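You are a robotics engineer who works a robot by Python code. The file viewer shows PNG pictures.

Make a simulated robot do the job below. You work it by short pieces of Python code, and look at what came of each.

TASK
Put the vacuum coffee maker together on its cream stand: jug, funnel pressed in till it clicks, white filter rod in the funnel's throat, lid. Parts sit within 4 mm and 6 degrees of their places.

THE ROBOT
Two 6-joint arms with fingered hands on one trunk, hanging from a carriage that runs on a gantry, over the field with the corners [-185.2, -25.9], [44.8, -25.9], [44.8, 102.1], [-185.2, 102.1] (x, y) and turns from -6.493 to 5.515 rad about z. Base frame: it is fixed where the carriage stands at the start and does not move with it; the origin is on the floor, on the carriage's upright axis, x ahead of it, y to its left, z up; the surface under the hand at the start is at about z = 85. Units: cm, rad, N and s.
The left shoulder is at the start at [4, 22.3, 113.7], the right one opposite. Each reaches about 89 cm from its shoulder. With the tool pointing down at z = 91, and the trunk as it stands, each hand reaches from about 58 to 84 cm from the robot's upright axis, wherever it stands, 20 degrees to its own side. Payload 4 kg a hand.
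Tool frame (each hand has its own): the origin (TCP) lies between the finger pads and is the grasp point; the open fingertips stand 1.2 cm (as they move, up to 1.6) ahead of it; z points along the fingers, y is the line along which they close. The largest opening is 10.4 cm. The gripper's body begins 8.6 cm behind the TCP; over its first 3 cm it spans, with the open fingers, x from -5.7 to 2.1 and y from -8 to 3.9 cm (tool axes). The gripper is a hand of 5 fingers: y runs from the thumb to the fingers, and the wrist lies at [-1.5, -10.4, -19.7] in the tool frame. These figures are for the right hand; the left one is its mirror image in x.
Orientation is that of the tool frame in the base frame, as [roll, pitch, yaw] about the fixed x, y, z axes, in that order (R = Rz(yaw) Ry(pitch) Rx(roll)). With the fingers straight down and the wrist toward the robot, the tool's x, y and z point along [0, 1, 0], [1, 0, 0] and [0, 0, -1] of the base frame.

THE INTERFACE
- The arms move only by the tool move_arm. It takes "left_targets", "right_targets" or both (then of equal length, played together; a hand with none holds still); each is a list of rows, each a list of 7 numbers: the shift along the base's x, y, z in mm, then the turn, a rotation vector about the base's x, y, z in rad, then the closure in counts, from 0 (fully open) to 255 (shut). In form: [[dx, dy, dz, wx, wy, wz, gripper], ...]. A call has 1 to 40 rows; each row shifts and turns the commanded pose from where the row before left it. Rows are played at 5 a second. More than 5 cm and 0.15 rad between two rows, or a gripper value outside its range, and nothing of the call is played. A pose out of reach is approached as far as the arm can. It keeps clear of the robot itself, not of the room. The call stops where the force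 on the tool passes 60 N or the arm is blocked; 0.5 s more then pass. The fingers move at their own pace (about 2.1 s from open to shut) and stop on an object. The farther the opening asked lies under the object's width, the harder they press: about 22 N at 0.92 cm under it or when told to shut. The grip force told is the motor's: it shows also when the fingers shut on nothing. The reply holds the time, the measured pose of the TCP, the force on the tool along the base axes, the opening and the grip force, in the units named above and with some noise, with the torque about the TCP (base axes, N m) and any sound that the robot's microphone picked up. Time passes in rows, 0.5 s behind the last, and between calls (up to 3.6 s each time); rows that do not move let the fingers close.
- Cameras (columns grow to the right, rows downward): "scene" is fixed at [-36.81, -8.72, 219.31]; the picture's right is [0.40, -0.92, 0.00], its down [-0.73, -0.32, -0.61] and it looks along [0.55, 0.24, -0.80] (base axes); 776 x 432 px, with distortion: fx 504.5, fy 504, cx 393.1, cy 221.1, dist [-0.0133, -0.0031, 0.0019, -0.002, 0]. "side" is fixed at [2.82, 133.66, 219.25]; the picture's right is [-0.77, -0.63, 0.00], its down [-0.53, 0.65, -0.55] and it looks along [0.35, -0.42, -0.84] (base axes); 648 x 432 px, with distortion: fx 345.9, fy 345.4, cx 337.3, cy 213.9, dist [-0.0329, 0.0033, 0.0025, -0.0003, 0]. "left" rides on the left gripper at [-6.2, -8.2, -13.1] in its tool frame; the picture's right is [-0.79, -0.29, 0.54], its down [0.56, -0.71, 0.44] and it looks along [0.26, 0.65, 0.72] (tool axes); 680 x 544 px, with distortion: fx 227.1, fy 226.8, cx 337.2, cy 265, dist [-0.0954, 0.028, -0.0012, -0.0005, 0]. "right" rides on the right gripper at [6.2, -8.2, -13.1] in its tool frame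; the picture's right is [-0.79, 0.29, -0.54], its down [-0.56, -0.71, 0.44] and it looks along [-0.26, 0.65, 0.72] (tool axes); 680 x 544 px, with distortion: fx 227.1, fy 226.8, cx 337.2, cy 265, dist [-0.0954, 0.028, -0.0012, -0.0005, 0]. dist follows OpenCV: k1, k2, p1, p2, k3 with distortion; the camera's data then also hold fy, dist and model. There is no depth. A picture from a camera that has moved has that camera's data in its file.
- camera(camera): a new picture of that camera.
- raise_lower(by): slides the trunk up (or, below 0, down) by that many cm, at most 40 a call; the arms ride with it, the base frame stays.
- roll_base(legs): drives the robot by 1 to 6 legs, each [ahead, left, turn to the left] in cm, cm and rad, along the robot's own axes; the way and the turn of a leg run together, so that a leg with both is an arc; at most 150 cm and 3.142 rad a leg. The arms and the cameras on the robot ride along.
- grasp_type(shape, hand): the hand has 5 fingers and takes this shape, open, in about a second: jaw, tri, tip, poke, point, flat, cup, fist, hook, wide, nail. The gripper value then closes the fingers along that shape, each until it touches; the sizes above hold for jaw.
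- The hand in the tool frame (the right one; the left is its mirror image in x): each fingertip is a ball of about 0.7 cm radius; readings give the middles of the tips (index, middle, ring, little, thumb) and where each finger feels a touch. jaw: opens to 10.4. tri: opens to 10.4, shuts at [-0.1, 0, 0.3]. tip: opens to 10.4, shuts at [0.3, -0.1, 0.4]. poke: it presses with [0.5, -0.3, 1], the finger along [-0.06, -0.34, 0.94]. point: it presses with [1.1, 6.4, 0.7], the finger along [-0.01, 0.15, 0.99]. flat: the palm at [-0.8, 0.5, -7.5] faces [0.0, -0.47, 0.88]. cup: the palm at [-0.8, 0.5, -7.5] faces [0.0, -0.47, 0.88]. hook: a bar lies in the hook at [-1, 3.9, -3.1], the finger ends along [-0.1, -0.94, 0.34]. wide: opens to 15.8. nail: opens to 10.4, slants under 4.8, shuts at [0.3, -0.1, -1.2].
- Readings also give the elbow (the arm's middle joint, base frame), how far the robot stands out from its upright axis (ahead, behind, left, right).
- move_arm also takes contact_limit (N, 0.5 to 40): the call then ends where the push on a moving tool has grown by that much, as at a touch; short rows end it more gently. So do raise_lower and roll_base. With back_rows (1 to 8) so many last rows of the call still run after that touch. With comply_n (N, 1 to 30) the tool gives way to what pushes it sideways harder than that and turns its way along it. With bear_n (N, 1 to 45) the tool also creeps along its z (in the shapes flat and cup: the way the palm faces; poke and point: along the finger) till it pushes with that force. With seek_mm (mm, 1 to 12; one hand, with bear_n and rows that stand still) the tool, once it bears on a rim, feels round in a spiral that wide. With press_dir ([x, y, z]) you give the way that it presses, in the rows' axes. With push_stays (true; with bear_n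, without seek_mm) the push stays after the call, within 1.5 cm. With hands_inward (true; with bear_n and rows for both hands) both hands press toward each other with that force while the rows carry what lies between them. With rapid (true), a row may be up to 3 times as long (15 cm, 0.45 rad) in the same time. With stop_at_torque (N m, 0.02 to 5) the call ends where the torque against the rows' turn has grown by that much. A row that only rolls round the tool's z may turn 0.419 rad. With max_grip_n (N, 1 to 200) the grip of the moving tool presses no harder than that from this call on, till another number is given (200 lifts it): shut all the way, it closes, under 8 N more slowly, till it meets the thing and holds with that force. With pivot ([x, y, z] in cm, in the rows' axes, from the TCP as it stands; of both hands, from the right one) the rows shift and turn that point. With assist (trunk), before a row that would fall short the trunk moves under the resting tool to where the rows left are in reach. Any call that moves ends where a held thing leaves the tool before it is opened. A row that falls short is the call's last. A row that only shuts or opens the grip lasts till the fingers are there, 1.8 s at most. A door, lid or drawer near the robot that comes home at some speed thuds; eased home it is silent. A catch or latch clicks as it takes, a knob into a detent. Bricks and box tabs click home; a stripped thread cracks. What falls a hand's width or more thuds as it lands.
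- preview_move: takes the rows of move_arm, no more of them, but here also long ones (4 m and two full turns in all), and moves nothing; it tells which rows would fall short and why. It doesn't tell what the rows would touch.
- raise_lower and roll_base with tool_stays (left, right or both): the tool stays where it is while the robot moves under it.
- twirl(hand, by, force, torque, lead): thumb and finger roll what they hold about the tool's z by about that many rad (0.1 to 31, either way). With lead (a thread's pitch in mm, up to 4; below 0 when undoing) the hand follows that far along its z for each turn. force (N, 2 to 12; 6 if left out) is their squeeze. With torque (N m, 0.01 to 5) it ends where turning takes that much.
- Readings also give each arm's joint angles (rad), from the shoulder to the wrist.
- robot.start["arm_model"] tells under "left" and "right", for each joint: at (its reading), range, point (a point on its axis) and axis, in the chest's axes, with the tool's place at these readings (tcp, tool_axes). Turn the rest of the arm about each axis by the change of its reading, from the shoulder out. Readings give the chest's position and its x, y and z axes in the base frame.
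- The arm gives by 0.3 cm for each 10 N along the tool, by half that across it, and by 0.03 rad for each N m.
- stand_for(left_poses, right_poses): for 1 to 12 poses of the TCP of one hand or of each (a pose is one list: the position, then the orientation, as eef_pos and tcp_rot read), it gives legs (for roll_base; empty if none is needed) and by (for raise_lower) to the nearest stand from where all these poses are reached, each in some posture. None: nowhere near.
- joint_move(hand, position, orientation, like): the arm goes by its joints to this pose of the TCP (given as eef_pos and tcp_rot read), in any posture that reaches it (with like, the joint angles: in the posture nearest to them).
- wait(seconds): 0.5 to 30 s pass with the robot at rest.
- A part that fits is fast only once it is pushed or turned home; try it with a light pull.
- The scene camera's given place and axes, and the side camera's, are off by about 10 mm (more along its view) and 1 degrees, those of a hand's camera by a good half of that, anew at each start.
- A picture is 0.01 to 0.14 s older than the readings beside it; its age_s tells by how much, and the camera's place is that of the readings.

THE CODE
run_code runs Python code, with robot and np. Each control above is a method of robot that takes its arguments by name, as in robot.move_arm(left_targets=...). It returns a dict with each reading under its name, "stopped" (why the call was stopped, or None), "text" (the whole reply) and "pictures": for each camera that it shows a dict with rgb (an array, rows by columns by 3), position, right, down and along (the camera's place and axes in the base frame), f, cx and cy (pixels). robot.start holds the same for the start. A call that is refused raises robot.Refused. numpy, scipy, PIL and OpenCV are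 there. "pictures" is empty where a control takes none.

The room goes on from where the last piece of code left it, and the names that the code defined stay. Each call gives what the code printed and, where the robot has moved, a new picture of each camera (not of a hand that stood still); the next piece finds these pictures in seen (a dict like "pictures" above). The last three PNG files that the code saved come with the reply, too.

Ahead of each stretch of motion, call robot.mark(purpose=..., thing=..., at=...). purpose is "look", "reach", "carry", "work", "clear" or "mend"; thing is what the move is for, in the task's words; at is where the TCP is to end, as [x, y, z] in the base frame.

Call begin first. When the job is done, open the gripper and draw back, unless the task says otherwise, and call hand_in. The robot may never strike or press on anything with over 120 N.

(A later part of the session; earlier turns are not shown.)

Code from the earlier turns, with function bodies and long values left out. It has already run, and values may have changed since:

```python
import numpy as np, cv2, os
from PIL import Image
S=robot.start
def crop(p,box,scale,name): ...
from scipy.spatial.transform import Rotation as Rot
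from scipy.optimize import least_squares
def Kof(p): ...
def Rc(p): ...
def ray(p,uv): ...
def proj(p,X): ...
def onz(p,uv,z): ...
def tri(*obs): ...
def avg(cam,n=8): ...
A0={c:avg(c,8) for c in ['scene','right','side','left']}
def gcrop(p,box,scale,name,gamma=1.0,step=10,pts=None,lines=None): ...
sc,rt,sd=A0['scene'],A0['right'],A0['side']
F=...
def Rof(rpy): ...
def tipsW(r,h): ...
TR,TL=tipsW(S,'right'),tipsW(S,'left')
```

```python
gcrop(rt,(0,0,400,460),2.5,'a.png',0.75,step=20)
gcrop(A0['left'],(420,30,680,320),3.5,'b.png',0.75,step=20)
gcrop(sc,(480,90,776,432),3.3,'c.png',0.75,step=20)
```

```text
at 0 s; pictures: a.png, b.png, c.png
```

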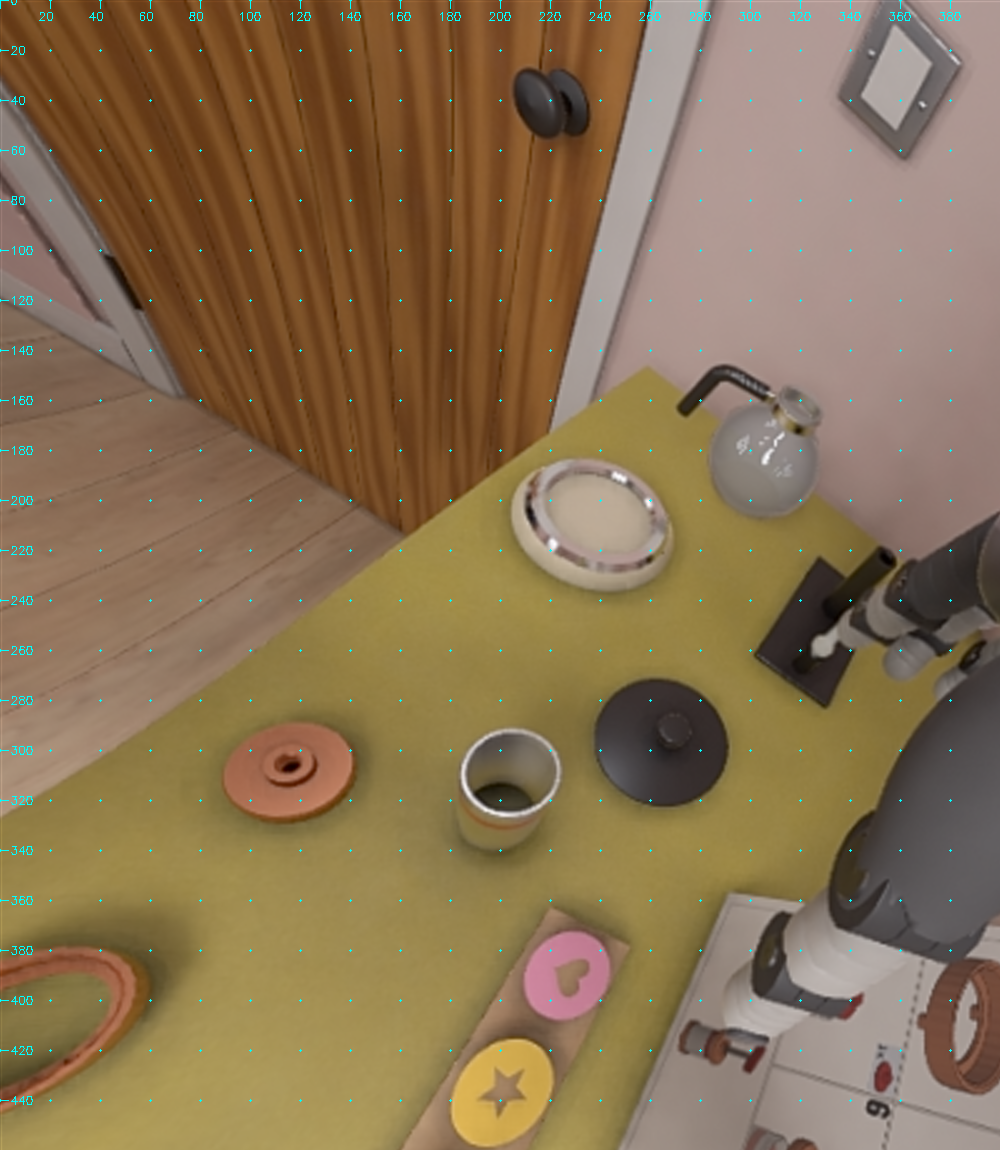

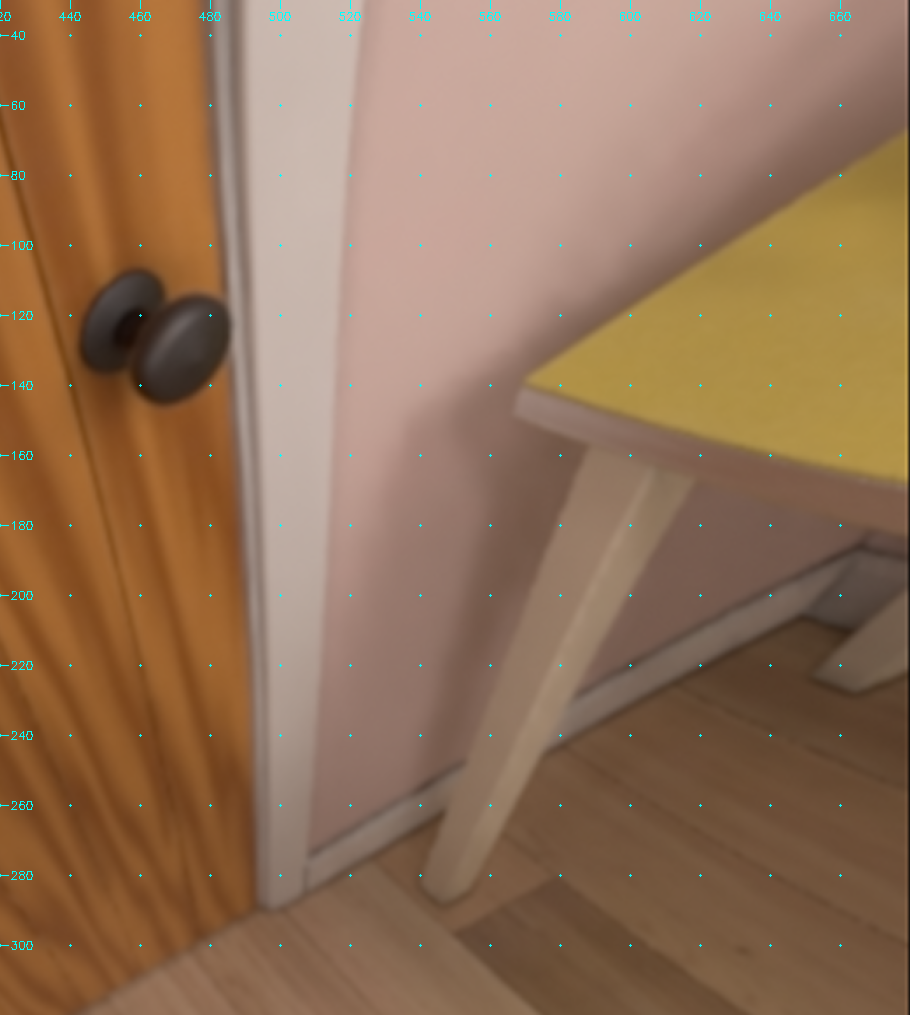

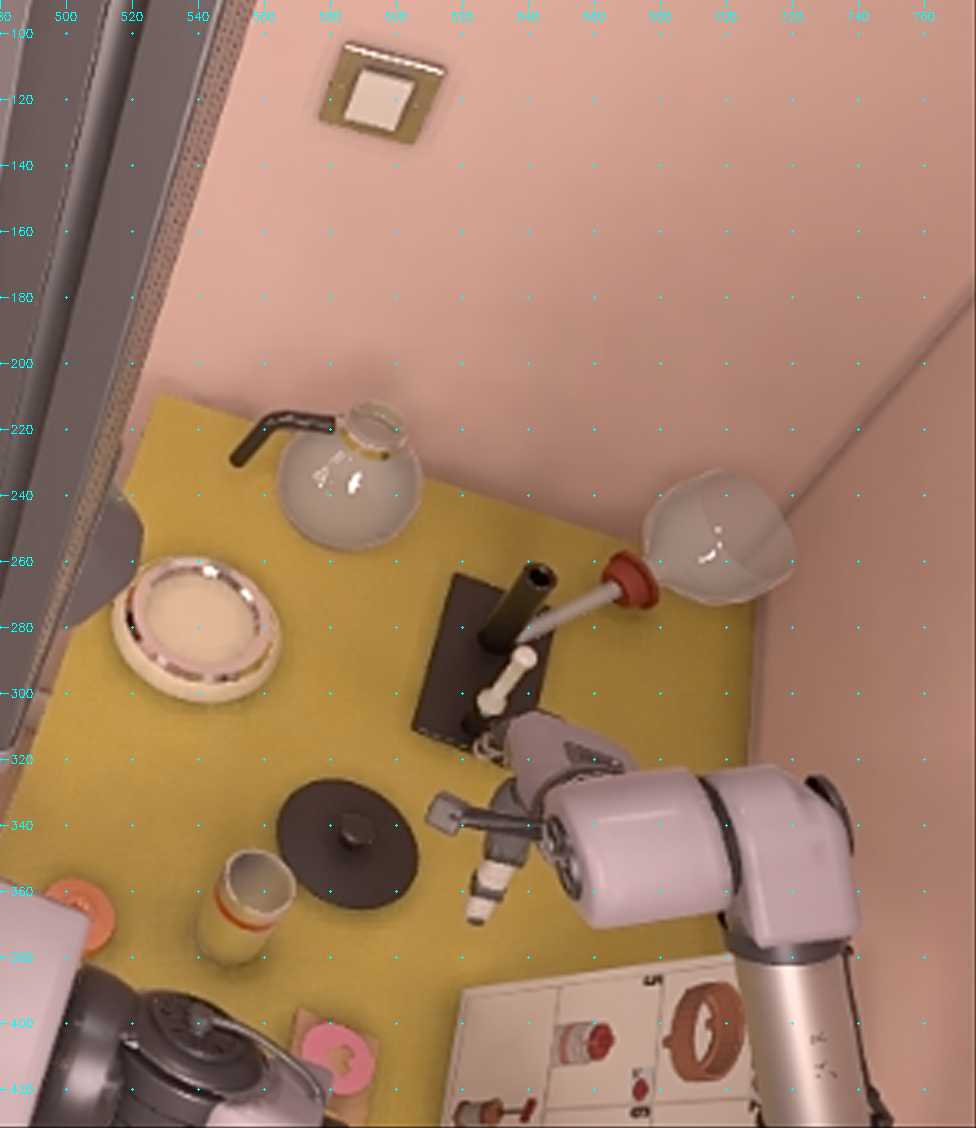

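```python
lf=A0['left']
for c in A0: A0[c]['cam']=c
CAL={c:np.zeros(6) for c in A0}
def corr(p,d=None):
    # correction in camera axes: shift (cm), rotation (rad)
    if d is None: d=CAL[p['cam']]
    q=dict(p);R=Rc(p)
    U,_,Vt=np.linalg.svd(R);R=U@Vt
    q['position']=np.array(p['position'])+R.T@d[:3]
    R2=Rot.from_rotvec(d[3:]).as_matrix().T@R
    q['right'],q['down'],q['along']=R2
    return q
F['corner']=[(sc,(528.3,209.0)),(rt,(259,146.3)),(lf,(569.5,138.3))]
F['switch']=[(sc,(594.7,120.2)),(rt,(358.5,31.5)),(sd,(390.8,33.3))]
F['doorknob']=[(rt,(215.5,41)),(lf,(471.5,130)),(sd,(356.7,101.3))]
F['cup_top']=[(sc,(558.3,357.8)),(rt,(204.3,308.7)),(sd,(487.2,120))]
F['pink']=[(sc,(582.5,410.5)),(rt,(226.8,390)),(sd,(501.8,129))]
F['board_c']=[(sc,(620.5,389.5)),(rt,(292.2,357)),(sd,(491,115.3))]
F['cardc']=[(sc,(570.5,395.7)),(rt,(221,363))]
F['leg']=[(lf,(547,286)),(sd,(375,193.5))]
F['floorcorner']=[(lf,(650,206)),(sd,(403.5,151))]
F['stand']=[(sc,(540.3,278.3)),(rt,(238.8,205.0))]
F['lid_rim']=[(sc,(585.5,345.7)),(rt,(264.5,297))]
known=[(sc,(625,366),TR[4],1.5),(sd,(381,135),TL[4],1.5),(rt,(301,403),TR[4],4),(rt,(361,264.5),TR[1],2),(rt,(342.5,252),TR[0],3),(sc,(615.5,336.5),np.array(rt['position'])-1.2*np.array(rt['along']),4)]
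zpri={'corner':(85,0.5),'leg':(0,1.5),'floorcorner':(0,1.5),'plate_far_left':(85.5,.7),'cardc':(85.3,0.7)}
samez=[('plate_far_left','plate_near_left'),('plate_near_right','plate_near_left'),('plate_far_right','plate_near_left')]
vert=[('rod_top','rod_ball'),('jug_mouth','jug_ctr'),('lid_knob','lid_rim')]
def BA(F,known,zpri,samez,vert,sig={}):
    cams=list(CAL);names=list(F)
    x0=np.r_[np.concatenate([CAL[c] for c in cams]),np.concatenate([tri(*[(corr(p),u) for p,u in F[n]])[0] for n in names])]
    def res(x):
        D={c:x[6*i:6*i+6] for i,c in enumerate(cams)};X={n:x[24+3*i:27+3*i] for i,n in enumerate(names)}
        cache={}
        def C(p):
            if id(p) not in cache: cache[id(p)]=corr(p,D[p['cam']])
            return cache[id(p)]
        r=[]
        for c in cams:
            s=1 if c in('scene','side') else 0.55
            r+=list(D[c][:3]/(np.array([.6,.6,1.0])*s));r+=list(D[c][3:]/(0.013*s))
        for n in names:
            for p,u in F[n]: r+=list((proj(C(p),X[n])[0]-u)/sig.get(n,0.6))
        for p,u,Xk,s in known: r+=list((proj(C(p),Xk)[0]-u)/s)
        for n,(z,s) in zpri.items(): r.append((X[n][2]-z)/s)
        for a,b in samez: r.append((X[a][2]-X[b][2])/0.1)
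        for a,b in vert: r+=list((X[a][:2]-X[b][:2])/0.15)
        return np.array(r)
    o=least_squares(res,x0,loss='soft_l1')
    for i,c in enumerate(cams): CAL[c]=o.x[6*i:6*i+6]
    X={n:o.x[24+3*i:27+3*i] for i,n in enumerate(names)}
    return X,o
sig={'leg':2,'floorcorner':2,'bowl':1.5,'stem_tip':1.5,'jug_ctr':1,'handle_bend':1,'doorknob':1,'lid_rim':1}
X,o=BA(F,known,zpri,samez,vert,sig)
np.set_printoptions(precision=3,suppress=True,linewidth=160)
for c in CAL: print(c,CAL[c][:3],np.degrees(CAL[c][3:]))
for n in X: print(n,X[n].round(2),[np.round(proj(corr(p),X[n])[0]-u,1).tolist() for p,u in F[n]])
for p,u,Xk,s in known: print(p['cam'],proj(corr(p),Xk)[0]-u)
```

```text
scene [-0.063 -0.396  0.146] [1.187 0.198 0.055]
right [ 0.283 -0.045  0.33 ] [0.256 0.105 0.513]
side [ 0.124  0.035 -0.144] [ 0.074  0.571 -0.604]
left [0.041 0.151 0.194] [-0.187  0.124  0.092]
plate_far_left [ 74.26 -39.06  85.49] [[0.0, -0.1], [-0.1, 0.2], [-0.0, -0.2]]
plate_near_left [ 55.26 -37.86  85.49] [[-0.1, -0.1], [0.1, -0.1], [0.3, 0.1]]
plate_near_right [ 54.73 -47.52  85.48] [[0.1, -0.2], [0.3, 0.2]]
plate_far_right [ 73.72 -48.34  85.5 ] [[0.0, 0.2], [-0.5, 0.0]]
tube_top [ 67.48 -43.53  96.77] [[0.0, -0.2], [-0.1, 0.2], [0.1, -0.1]]
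rod_top [ 57.4  -42.9   98.02] [[0.1, -0.1], [-0.1, 0.1]]
rod_ball [ 57.42 -42.9   90.32] [[-0.0, 0.2], [-0.1, -0.0], [0.0, -0.5]]
jug_mouth [ 76.9  -26.82  99.35] [[-0.1, 0.8], [0.3, -0.2], [-0.2, -0.1]]
jug_ctr [ 76.88 -26.84  90.14] [[-0.6, -0.2], [0.3, 0.2], [-0.2, -0.1]]
handle_end [ 74.87 -16.34  90.43] [[0.1, -0.0], [-0.1, 0.0]]
handle_bend [ 75.42 -18.22  97.28] [[0.0, -0.0], [-0.0, 0.0]]
lid_knob [ 41.65 -34.55  88.04] [[-0.3, 0.0], [0.1, -0.0], [0.2, -0.0]]
gasket [ 76.89 -53.61  89.22] [[0.1, -0.1], [0.1, 0.2]]
stem_gasket [ 75.81 -52.76  88.49] [[0.0, -0.0], [0.0, 0.1]]
stem_tip [ 68.38 -45.53  86.03] [[0.2, -0.3], [0.3, 0.8]]
bowl [ 83.46 -60.17  91.45] [[-0.0, 0.0], [-0.0, -0.1]]
stand [ 56.9  -17.37  88.05] [[0.1, -0.2], [-0.1, 0.1]]
corner [85.24 -7.21 85.04] [[0.1, 0.1], [-0.0, -0.0], [-0.0, 0.0]]
switch [ 90.02 -17.03 124.58] [[0.0, -0.1], [0.0, 0.0], [0.1, 0.2]]
doorknob [ 86.92  13.2  102.3 ] [[0.1, -0.1], [0.1, 0.2], [0.0, -0.5]]
cup_top [ 29.66 -26.77  95.57] [[0.1, -0.5], [-0.0, 0.1], [0.1, 0.4]]
pink [ 22.12 -36.79  87.16] [[-0.3, 0.1], [0.1, -0.0], [0.1, -0.2]]
board_c [ 32.62 -45.68  85.52] [[0.1, 0.0], [-0.2, 0.1], [-0.5, -0.7]]
cardc [ 25.76 -33.71  85.12] [[0.4, 0.1], [-0.2, -0.2]]
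leg [ 80.37 -11.66   0.17] [[0.2, -0.4], [-0.2, 1.0]]
floorcorner [ 89.82 -64.97   0.  ] [[0.3, 0.1], [-1.3, 0.1]]
lid_rim [ 41.64 -34.54  85.04] [[-0.7, 0.4], [0.8, -0.2]]
scene [-0.347 -0.49 ]
side [-0.079  0.832]
right [ 0.601 -1.634]
right [0.602 0.921]
right [ 0.042 -0.168]
scene [-0.59   0.444]
at 0 s; pictures: none, as the robot has not moved
```

```python
SC,RT,SD,LF=[corr(p) for p in (sc,rt,sd,lf)]
def onplane(p,uv,n,d0):
    o,d=ray(p,uv);n=np.array(n,float);return o+d*(d0-n@o)/(n@d)
print('table edges');
for uv in [(528.3,209),(608,234),(672,255),(709,272),(706.5,320),(486,320)]: print(uv,onz(SC,uv,85).round(1))
for uv in [(440,67),(495,94),(418,75)]: print(uv,onz(SD,uv,85).round(1))
print('wall corner')
for uv in [(719,247),(730,233.5),(772,186)]: print(onplane(SC,uv,[1,0,0],90).round(1),onplane(SC,uv,[1,0,0],91).round(1))
for uv in [(428,42),(424,58),(435,3)]: print(onplane(SD,uv,[1,0,0],90).round(1),onplane(SD,uv,[1,0,0],91).round(1))
for uv in [(455,198),(678,39),(560,118)]: print(onplane(RT,uv,[1,0,0],90).round(1),onplane(RT,uv,[1,0,0],91).round(1))
sc16=avg('scene',24);sc16['cam']='scene';SC=corr(sc16)
gcrop(SC,(625,222,730,297),12,'a.png',0.8,step=5)
gcrop(SC,(540,200,620,265),14,'b.png',0.8,step=5)
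gcrop(RT,(265,135,340,215),13,'c.png',0.7,step=5)
```

```text
table edges
(528.3, 209) [85.3 -7.2 85. ]
(608, 234) [ 85.4 -34.5  85. ]
(672, 255) [ 85.1 -55.1  85. ]
(709, 272) [ 82.9 -66.6  85. ]
(706.5, 320) [ 64.5 -66.5  85. ]
(486, 320) [38.3 -6.2 85. ]
(440, 67) [ 78.9 -67.7  85. ]
(495, 94) [ 39. -66.  85.]
(418, 75) [ 85.2 -50.5  85. ]
wall corner
[ 90.  -67.1  89.9] [ 91.  -67.5  88.9]
[ 90.  -66.9  97. ] [ 91.  -67.4  96. ]
[ 90.  -67.2 118.7] [ 91.  -67.6 117.9]
[ 90.  -64.6  99.4] [ 91.  -66.8  98. ]
[ 90.  -64.3  88.4] [ 91.  -66.6  86.9]
[ 90.  -61.4 124.2] [ 91.  -63.7 123.1]
[ 90.  -66.6 112.4] [ 91.  -67.1 112.1]
[ 90.  -66.8 154.8] [ 91.  -67.3 155.1]
[ 90.  -65.8 141.4] [ 91.  -66.3 141.5]
at 0 s; pictures: a.png, b.png, c.png
```

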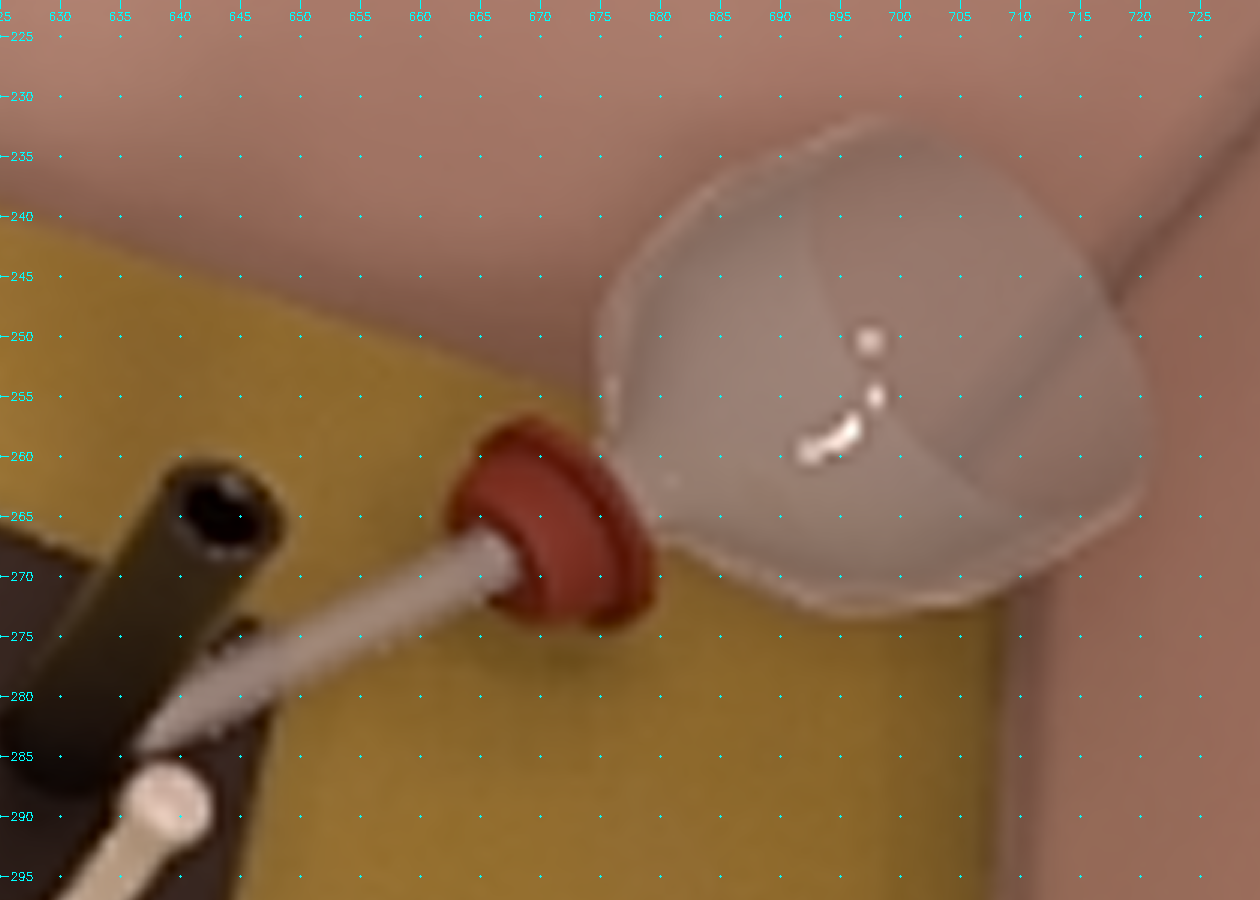

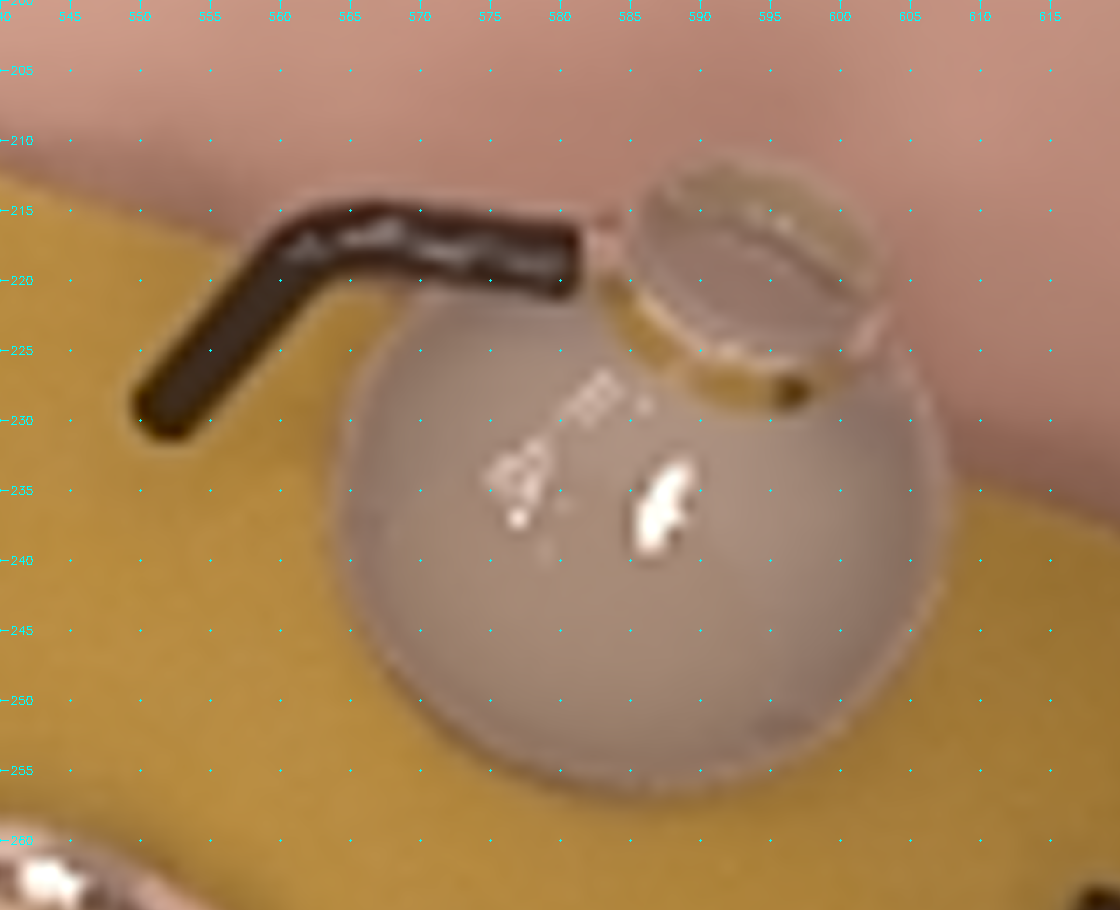

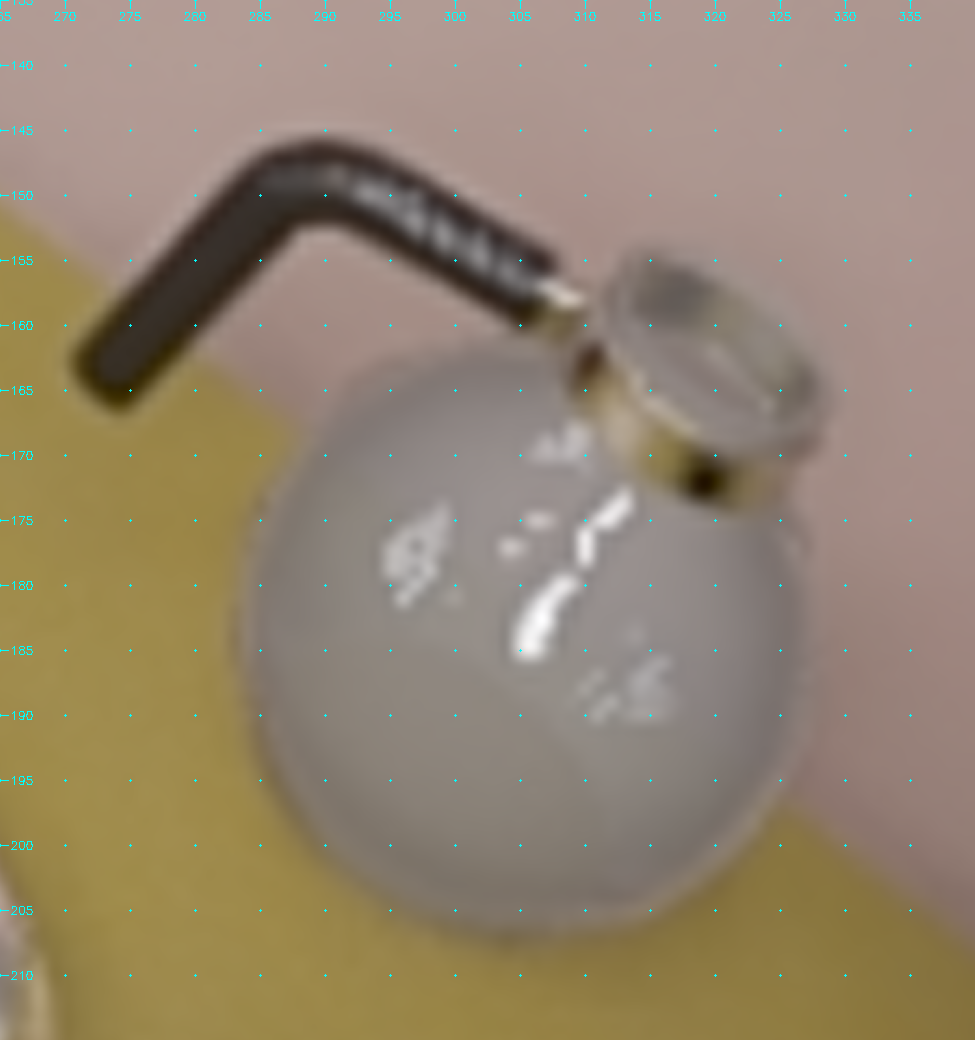

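```python
def basis(a):
    a=np.array(a,float);a/=np.linalg.norm(a);u=np.cross(a,[0,0,1.]) if abs(a[2])<0.95 else np.cross(a,[0,1.,0]);u/=np.linalg.norm(u);return u,np.cross(a,u),a
def circ(c,r,a=(0,0,1),n=48):
    u,v,a=basis(a);t=np.linspace(0,2*np.pi,n+1);return np.array(c)+r*(np.outer(np.cos(t),u)+np.outer(np.sin(t),v))
def fitcirc(obs,c0,r0,fixz=None,axis=(0,0,1)):
    a=np.array(axis,float);a/=np.linalg.norm(a)
    def res(x):
        c=x[:3].copy()
        if fixz is not None: c[2]=fixz
        r=[]
        for p,uvs in obs:
            L=proj(p,circ(c,x[3],a,360))
            for uv in uvs:
                d=np.linalg.norm(L-uv,axis=1);i=d[:-1].argmin();t=L[i+1]-L[i-1 if i else -2];t/=np.linalg.norm(t)
                r.append(t[0]*(L[i]-uv)[1]-t[1]*(L[i]-uv)[0])
        r.append((x[2]-(c0[2] if fixz is None else fixz))*0.01)
        return r
    o=least_squares(res,np.r_[c0,r0]);return o.x.round(2),np.round(np.sqrt(np.mean(o.fun**2)),2)
def axprof(p,uvs,o0,a):
    out=[]
    for uv in uvs:
        o,d=ray(p,uv);n=np.cross(a,d);r=abs((o-o0)@n)/np.linalg.norm(n)
        s=np.linalg.lstsq(np.c_[a,-d],o-o0,rcond=None)[0][0];out.append((round(s,1),round(r,2)))
    return out
print('jug body',axprof(SC,[(563.6,237),(607.8,236),(586,257),(570,250),(601,251.5)],X['jug_ctr'],np.array([0,0,1.])))
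for p,uvs in [(SC,[(563.6,237),(607.8,236),(586,257),(570,250),(601,251.5),(568,222)]),(RT,[(283.3,185),(327.2,183),(305,207.5),(300,161.5),(290,201),(321,201)])]:
    print([round(float(np.linalg.norm(np.cross(X['jug_ctr']-ray(p,u)[0],ray(p,u)[1]))),2) for u in uvs])
print('mouth',fitcirc([(SC,[(585.3,217),(592,211.3),(599,213),(603.5,220),(596,226.3),(588,223)]),(RT,[(311.3,158),(315,154.3),(322,157),(328.5,165.5),(323,170),(315,166)])],X['jug_mouth'],2.8))
print('handle',tri((SC,(581,218.7)),(RT,(306.7,157.8))),tri((SC,(564,217.3)),(RT,(289.3,148.8))),tri((SC,(551.8,229.3)),(RT,(273.5,163.7))))
print('lid',fitcirc([(RT,[(237.7,294),(262,271.3),(291.3,298),(266,322.2),(245,313),(282,279.5)]),(SC,[(564,342),(581,326),(606.7,350),(590,365.3)])],X['lid_rim'],6))
print('knob',fitcirc([(RT,[(262.5,292),(270,285.3),(276.5,292),(269,299)])],X['lid_knob'],1.3,fixz=88.0))
fa=X['bowl']-X['stem_tip'];fa/=np.linalg.norm(fa);print(fa,np.degrees(np.arcsin(fa[2])))
print('funnel',axprof(SC,[(676,258),(674.7,251),(677,244.5),(683,238),(690,234.5),(697.5,231.7),(681,267.2),(688,270.5),(697,273.2),(705,272.5),(713,269),(720.5,264)],X['stem_tip'],fa))
print('gasket',axprof(SC,[(668.5,256.7),(677,274.5),(662.3,264),(668,273.5),(665,266.3),(668,271.3),(646,276.5),(648,281)],X['stem_tip'],fa))
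gcrop(RT,(195,175,280,245),13,'a.png',0.7,step=5)
gcrop(SC,(505,250,575,310),14,'b.png',0.8,step=5)
gcrop(RT,(230,262,300,330),13,'c.png',0.5,step=5)
```

```text
jug body [(np.float64(-4.5), np.float64(5.96)), (np.float64(4.7), np.float64(5.92)), (np.float64(-9.3), np.float64(3.17)), (np.float64(-9.5), np.float64(2.37)), (np.float64(-3.2), np.float64(6.41))]
[6.64, 6.72, 6.71, 6.51, 6.75, 6.93]
[6.59, 6.53, 6.82, 6.62, 6.83, 6.69]
mouth (array([ 77.08, -26.94,  98.93,   2.87]), np.float64(0.35))
handle (array([ 76.34, -23.29,  97.9 ]), [0.02, 0.02]) (array([ 75.12, -18.36,  97.53]), [0.0, 0.0]) (array([ 74.85, -16.32,  90.65]), [0.02, 0.02])
lid (array([ 41.54, -34.46,  85.81,   5.96]), np.float64(0.13))
knob (array([ 41.66, -34.56,  88.  ,   1.56]), np.float64(0.09))
[ 0.695 -0.675  0.249] 14.440534568225264
funnel [(np.float64(15.0), np.float64(1.48)), (np.float64(15.9), np.float64(3.52)), (np.float64(17.7), np.float64(4.94)), (np.float64(20.5), np.float64(5.86)), (np.float64(23.0), np.float64(5.84)), (np.float64(25.6), np.float64(5.56)), (np.float64(14.6), np.float64(1.62)), (np.float64(15.8), np.float64(3.42)), (np.float64(17.7), np.float64(5.32)), (np.float64(19.9), np.float64(6.2)), (np.float64(22.6), np.float64(6.37)), (np.float64(25.5), np.float64(6.09))]
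gasket [(np.float64(13.2), np.float64(2.85)), (np.float64(12.2), np.float64(2.98)), (np.float64(10.2), np.float64(1.75)), (np.float64(10.0), np.float64(1.51)), (np.float64(10.5), np.float64(0.78)), (np.float64(10.4), np.float64(0.94)), (np.float64(3.7), np.float64(0.66)), (np.float64(3.4), np.float64(0.78))]
at 0 s; pictures: a.png, b.png, c.png
```

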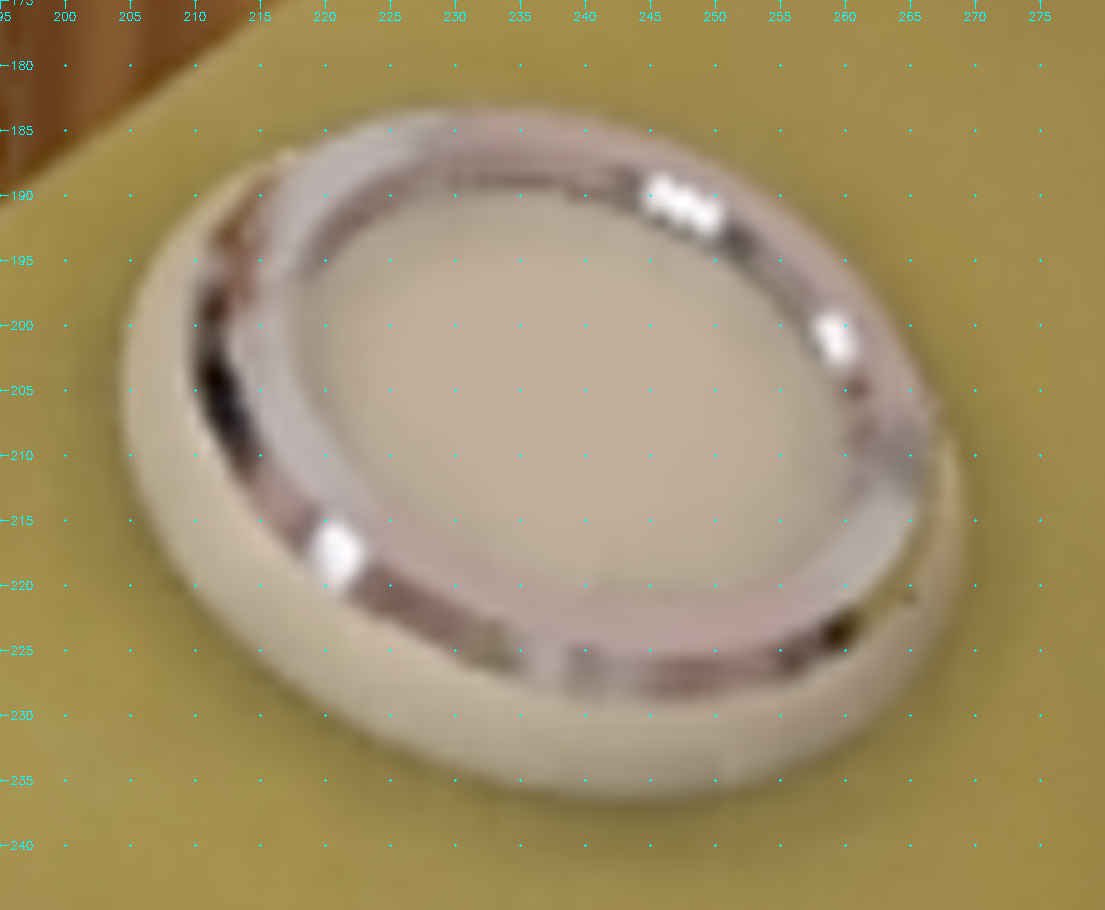

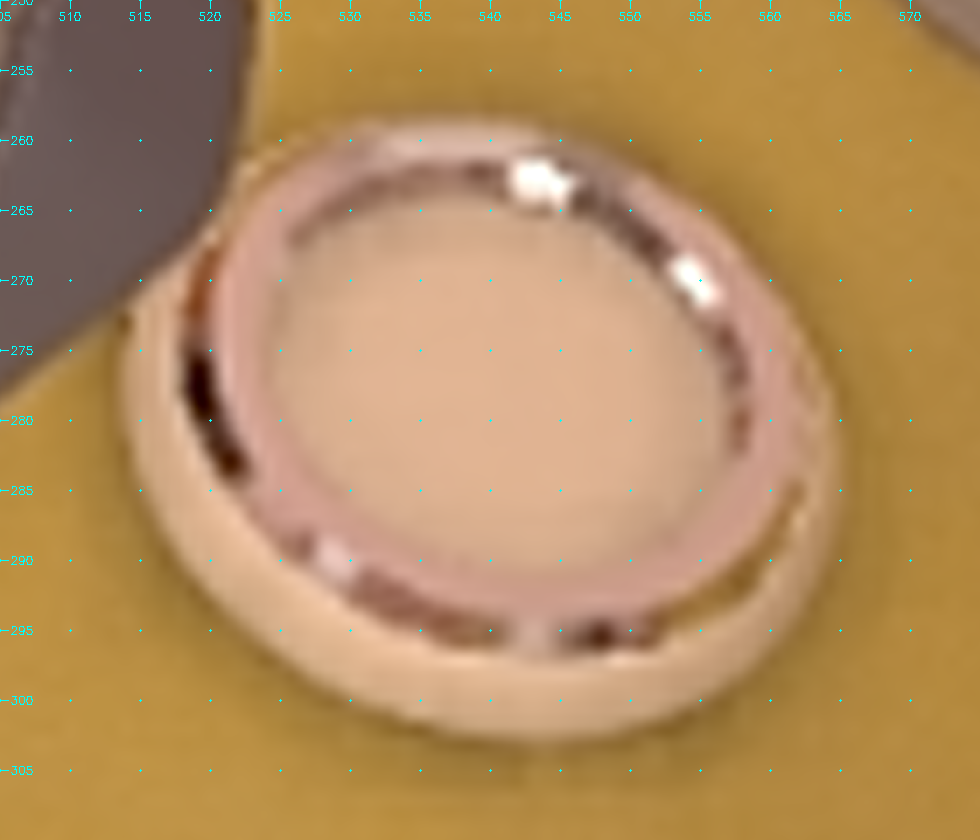

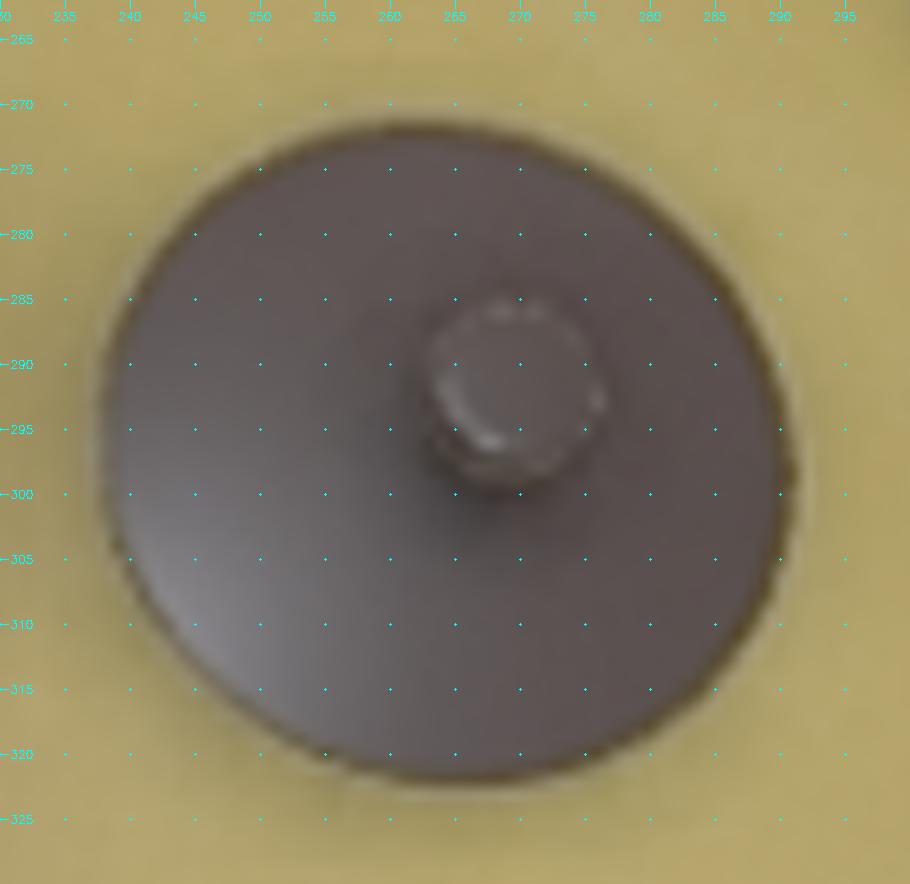

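```python
print('ring inner top',fitcirc([(RT,[(217.8,200),(223,190.5),(233,187),(246,188.5),(257,196.5),(262.3,209),(258,218.3),(245,221.3),(233,219),(223,212)]),(SC,[(524.2,274),(527,265.3),(537,261.3),(550,264.7),(558,275),(557,285.5),(544,291),(531,286.5)])],X['stand'],5))
print('ring outer top',fitcirc([(RT,[(212.7,200),(218,187.5),(232,183),(247,186),(260,196.5),(266,211),(260,222),(246,225.7),(231,222.3),(217,212)]),(SC,[(520.3,274),(525,262.7),(537,258.3),(552,263),(562,277),(559,288.7),(544,294),(529,288.5)])],X['stand'],6.2))
print('ring outer bot',fitcirc([(RT,[(209.5,203),(214,213.5),(225,223.5),(240,228.8),(252,228.3),(262,224)]),(SC,[(518,277),(522,285.5),(535,295.3),(546,296.7),(558,292.5)])],X['stand'],6.2))
print('base',fitcirc([(RT,[(204.3,205),(210,221),(225,233),(243,236.6),(260,232),(269.3,216)]),(SC,[(513.6,277),(519,291),(531,300),(544,303),(559,298),(565,284)])],X['stand']-[0,0,2],7.2))
print('rod',axprof(SC,[(635,288.5),(642.7,289.5),(624.5,302),(633.3,303),(630.5,296),(634.8,298.3)],np.array([57.4,-42.9,85]),np.array([0,0,1.])))
print(onz(RT,(320,266),85.5),onz(SD,(450.5,97.5),85.5),onz(SC,(630,284.3),85.5))
gcrop(SC,(610,278,655,320),22,'a.png',0.6,step=5)
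gcrop(RT,(305,240,350,280),22,'b.png',0.55,step=5)
sd2=avg('side',24);sd2['cam']='side';SD=corr(sd2)
gcrop(SD,(415,45,468,108),17,'c.png',0.7,step=5)
```

```text
ring inner top (array([ 58.05, -17.45,  87.68,   5.35]), np.float64(0.31))
ring outer top (array([ 57.91, -17.39,  87.79,   6.43]), np.float64(0.34))
ring outer bot (array([ 57.92, -17.38,  86.95,   6.91]), np.float64(0.2))
base (array([ 57.87, -17.43,  85.25,   7.91]), np.float64(0.33))
rod [(np.float64(12.3), np.float64(0.86)), (np.float64(13.7), np.float64(0.86)), (np.float64(4.4), np.float64(1.01)), (np.float64(6.3), np.float64(1.03)), (np.float64(8.3), np.float64(0.66)), (np.float64(8.5), np.float64(0.6))]
[ 57.577 -42.88   85.5  ] [ 58.055 -43.787  85.5  ] [ 67.681 -43.695  85.5  ]
at 0 s; pictures: a.png, b.png, c.png
```

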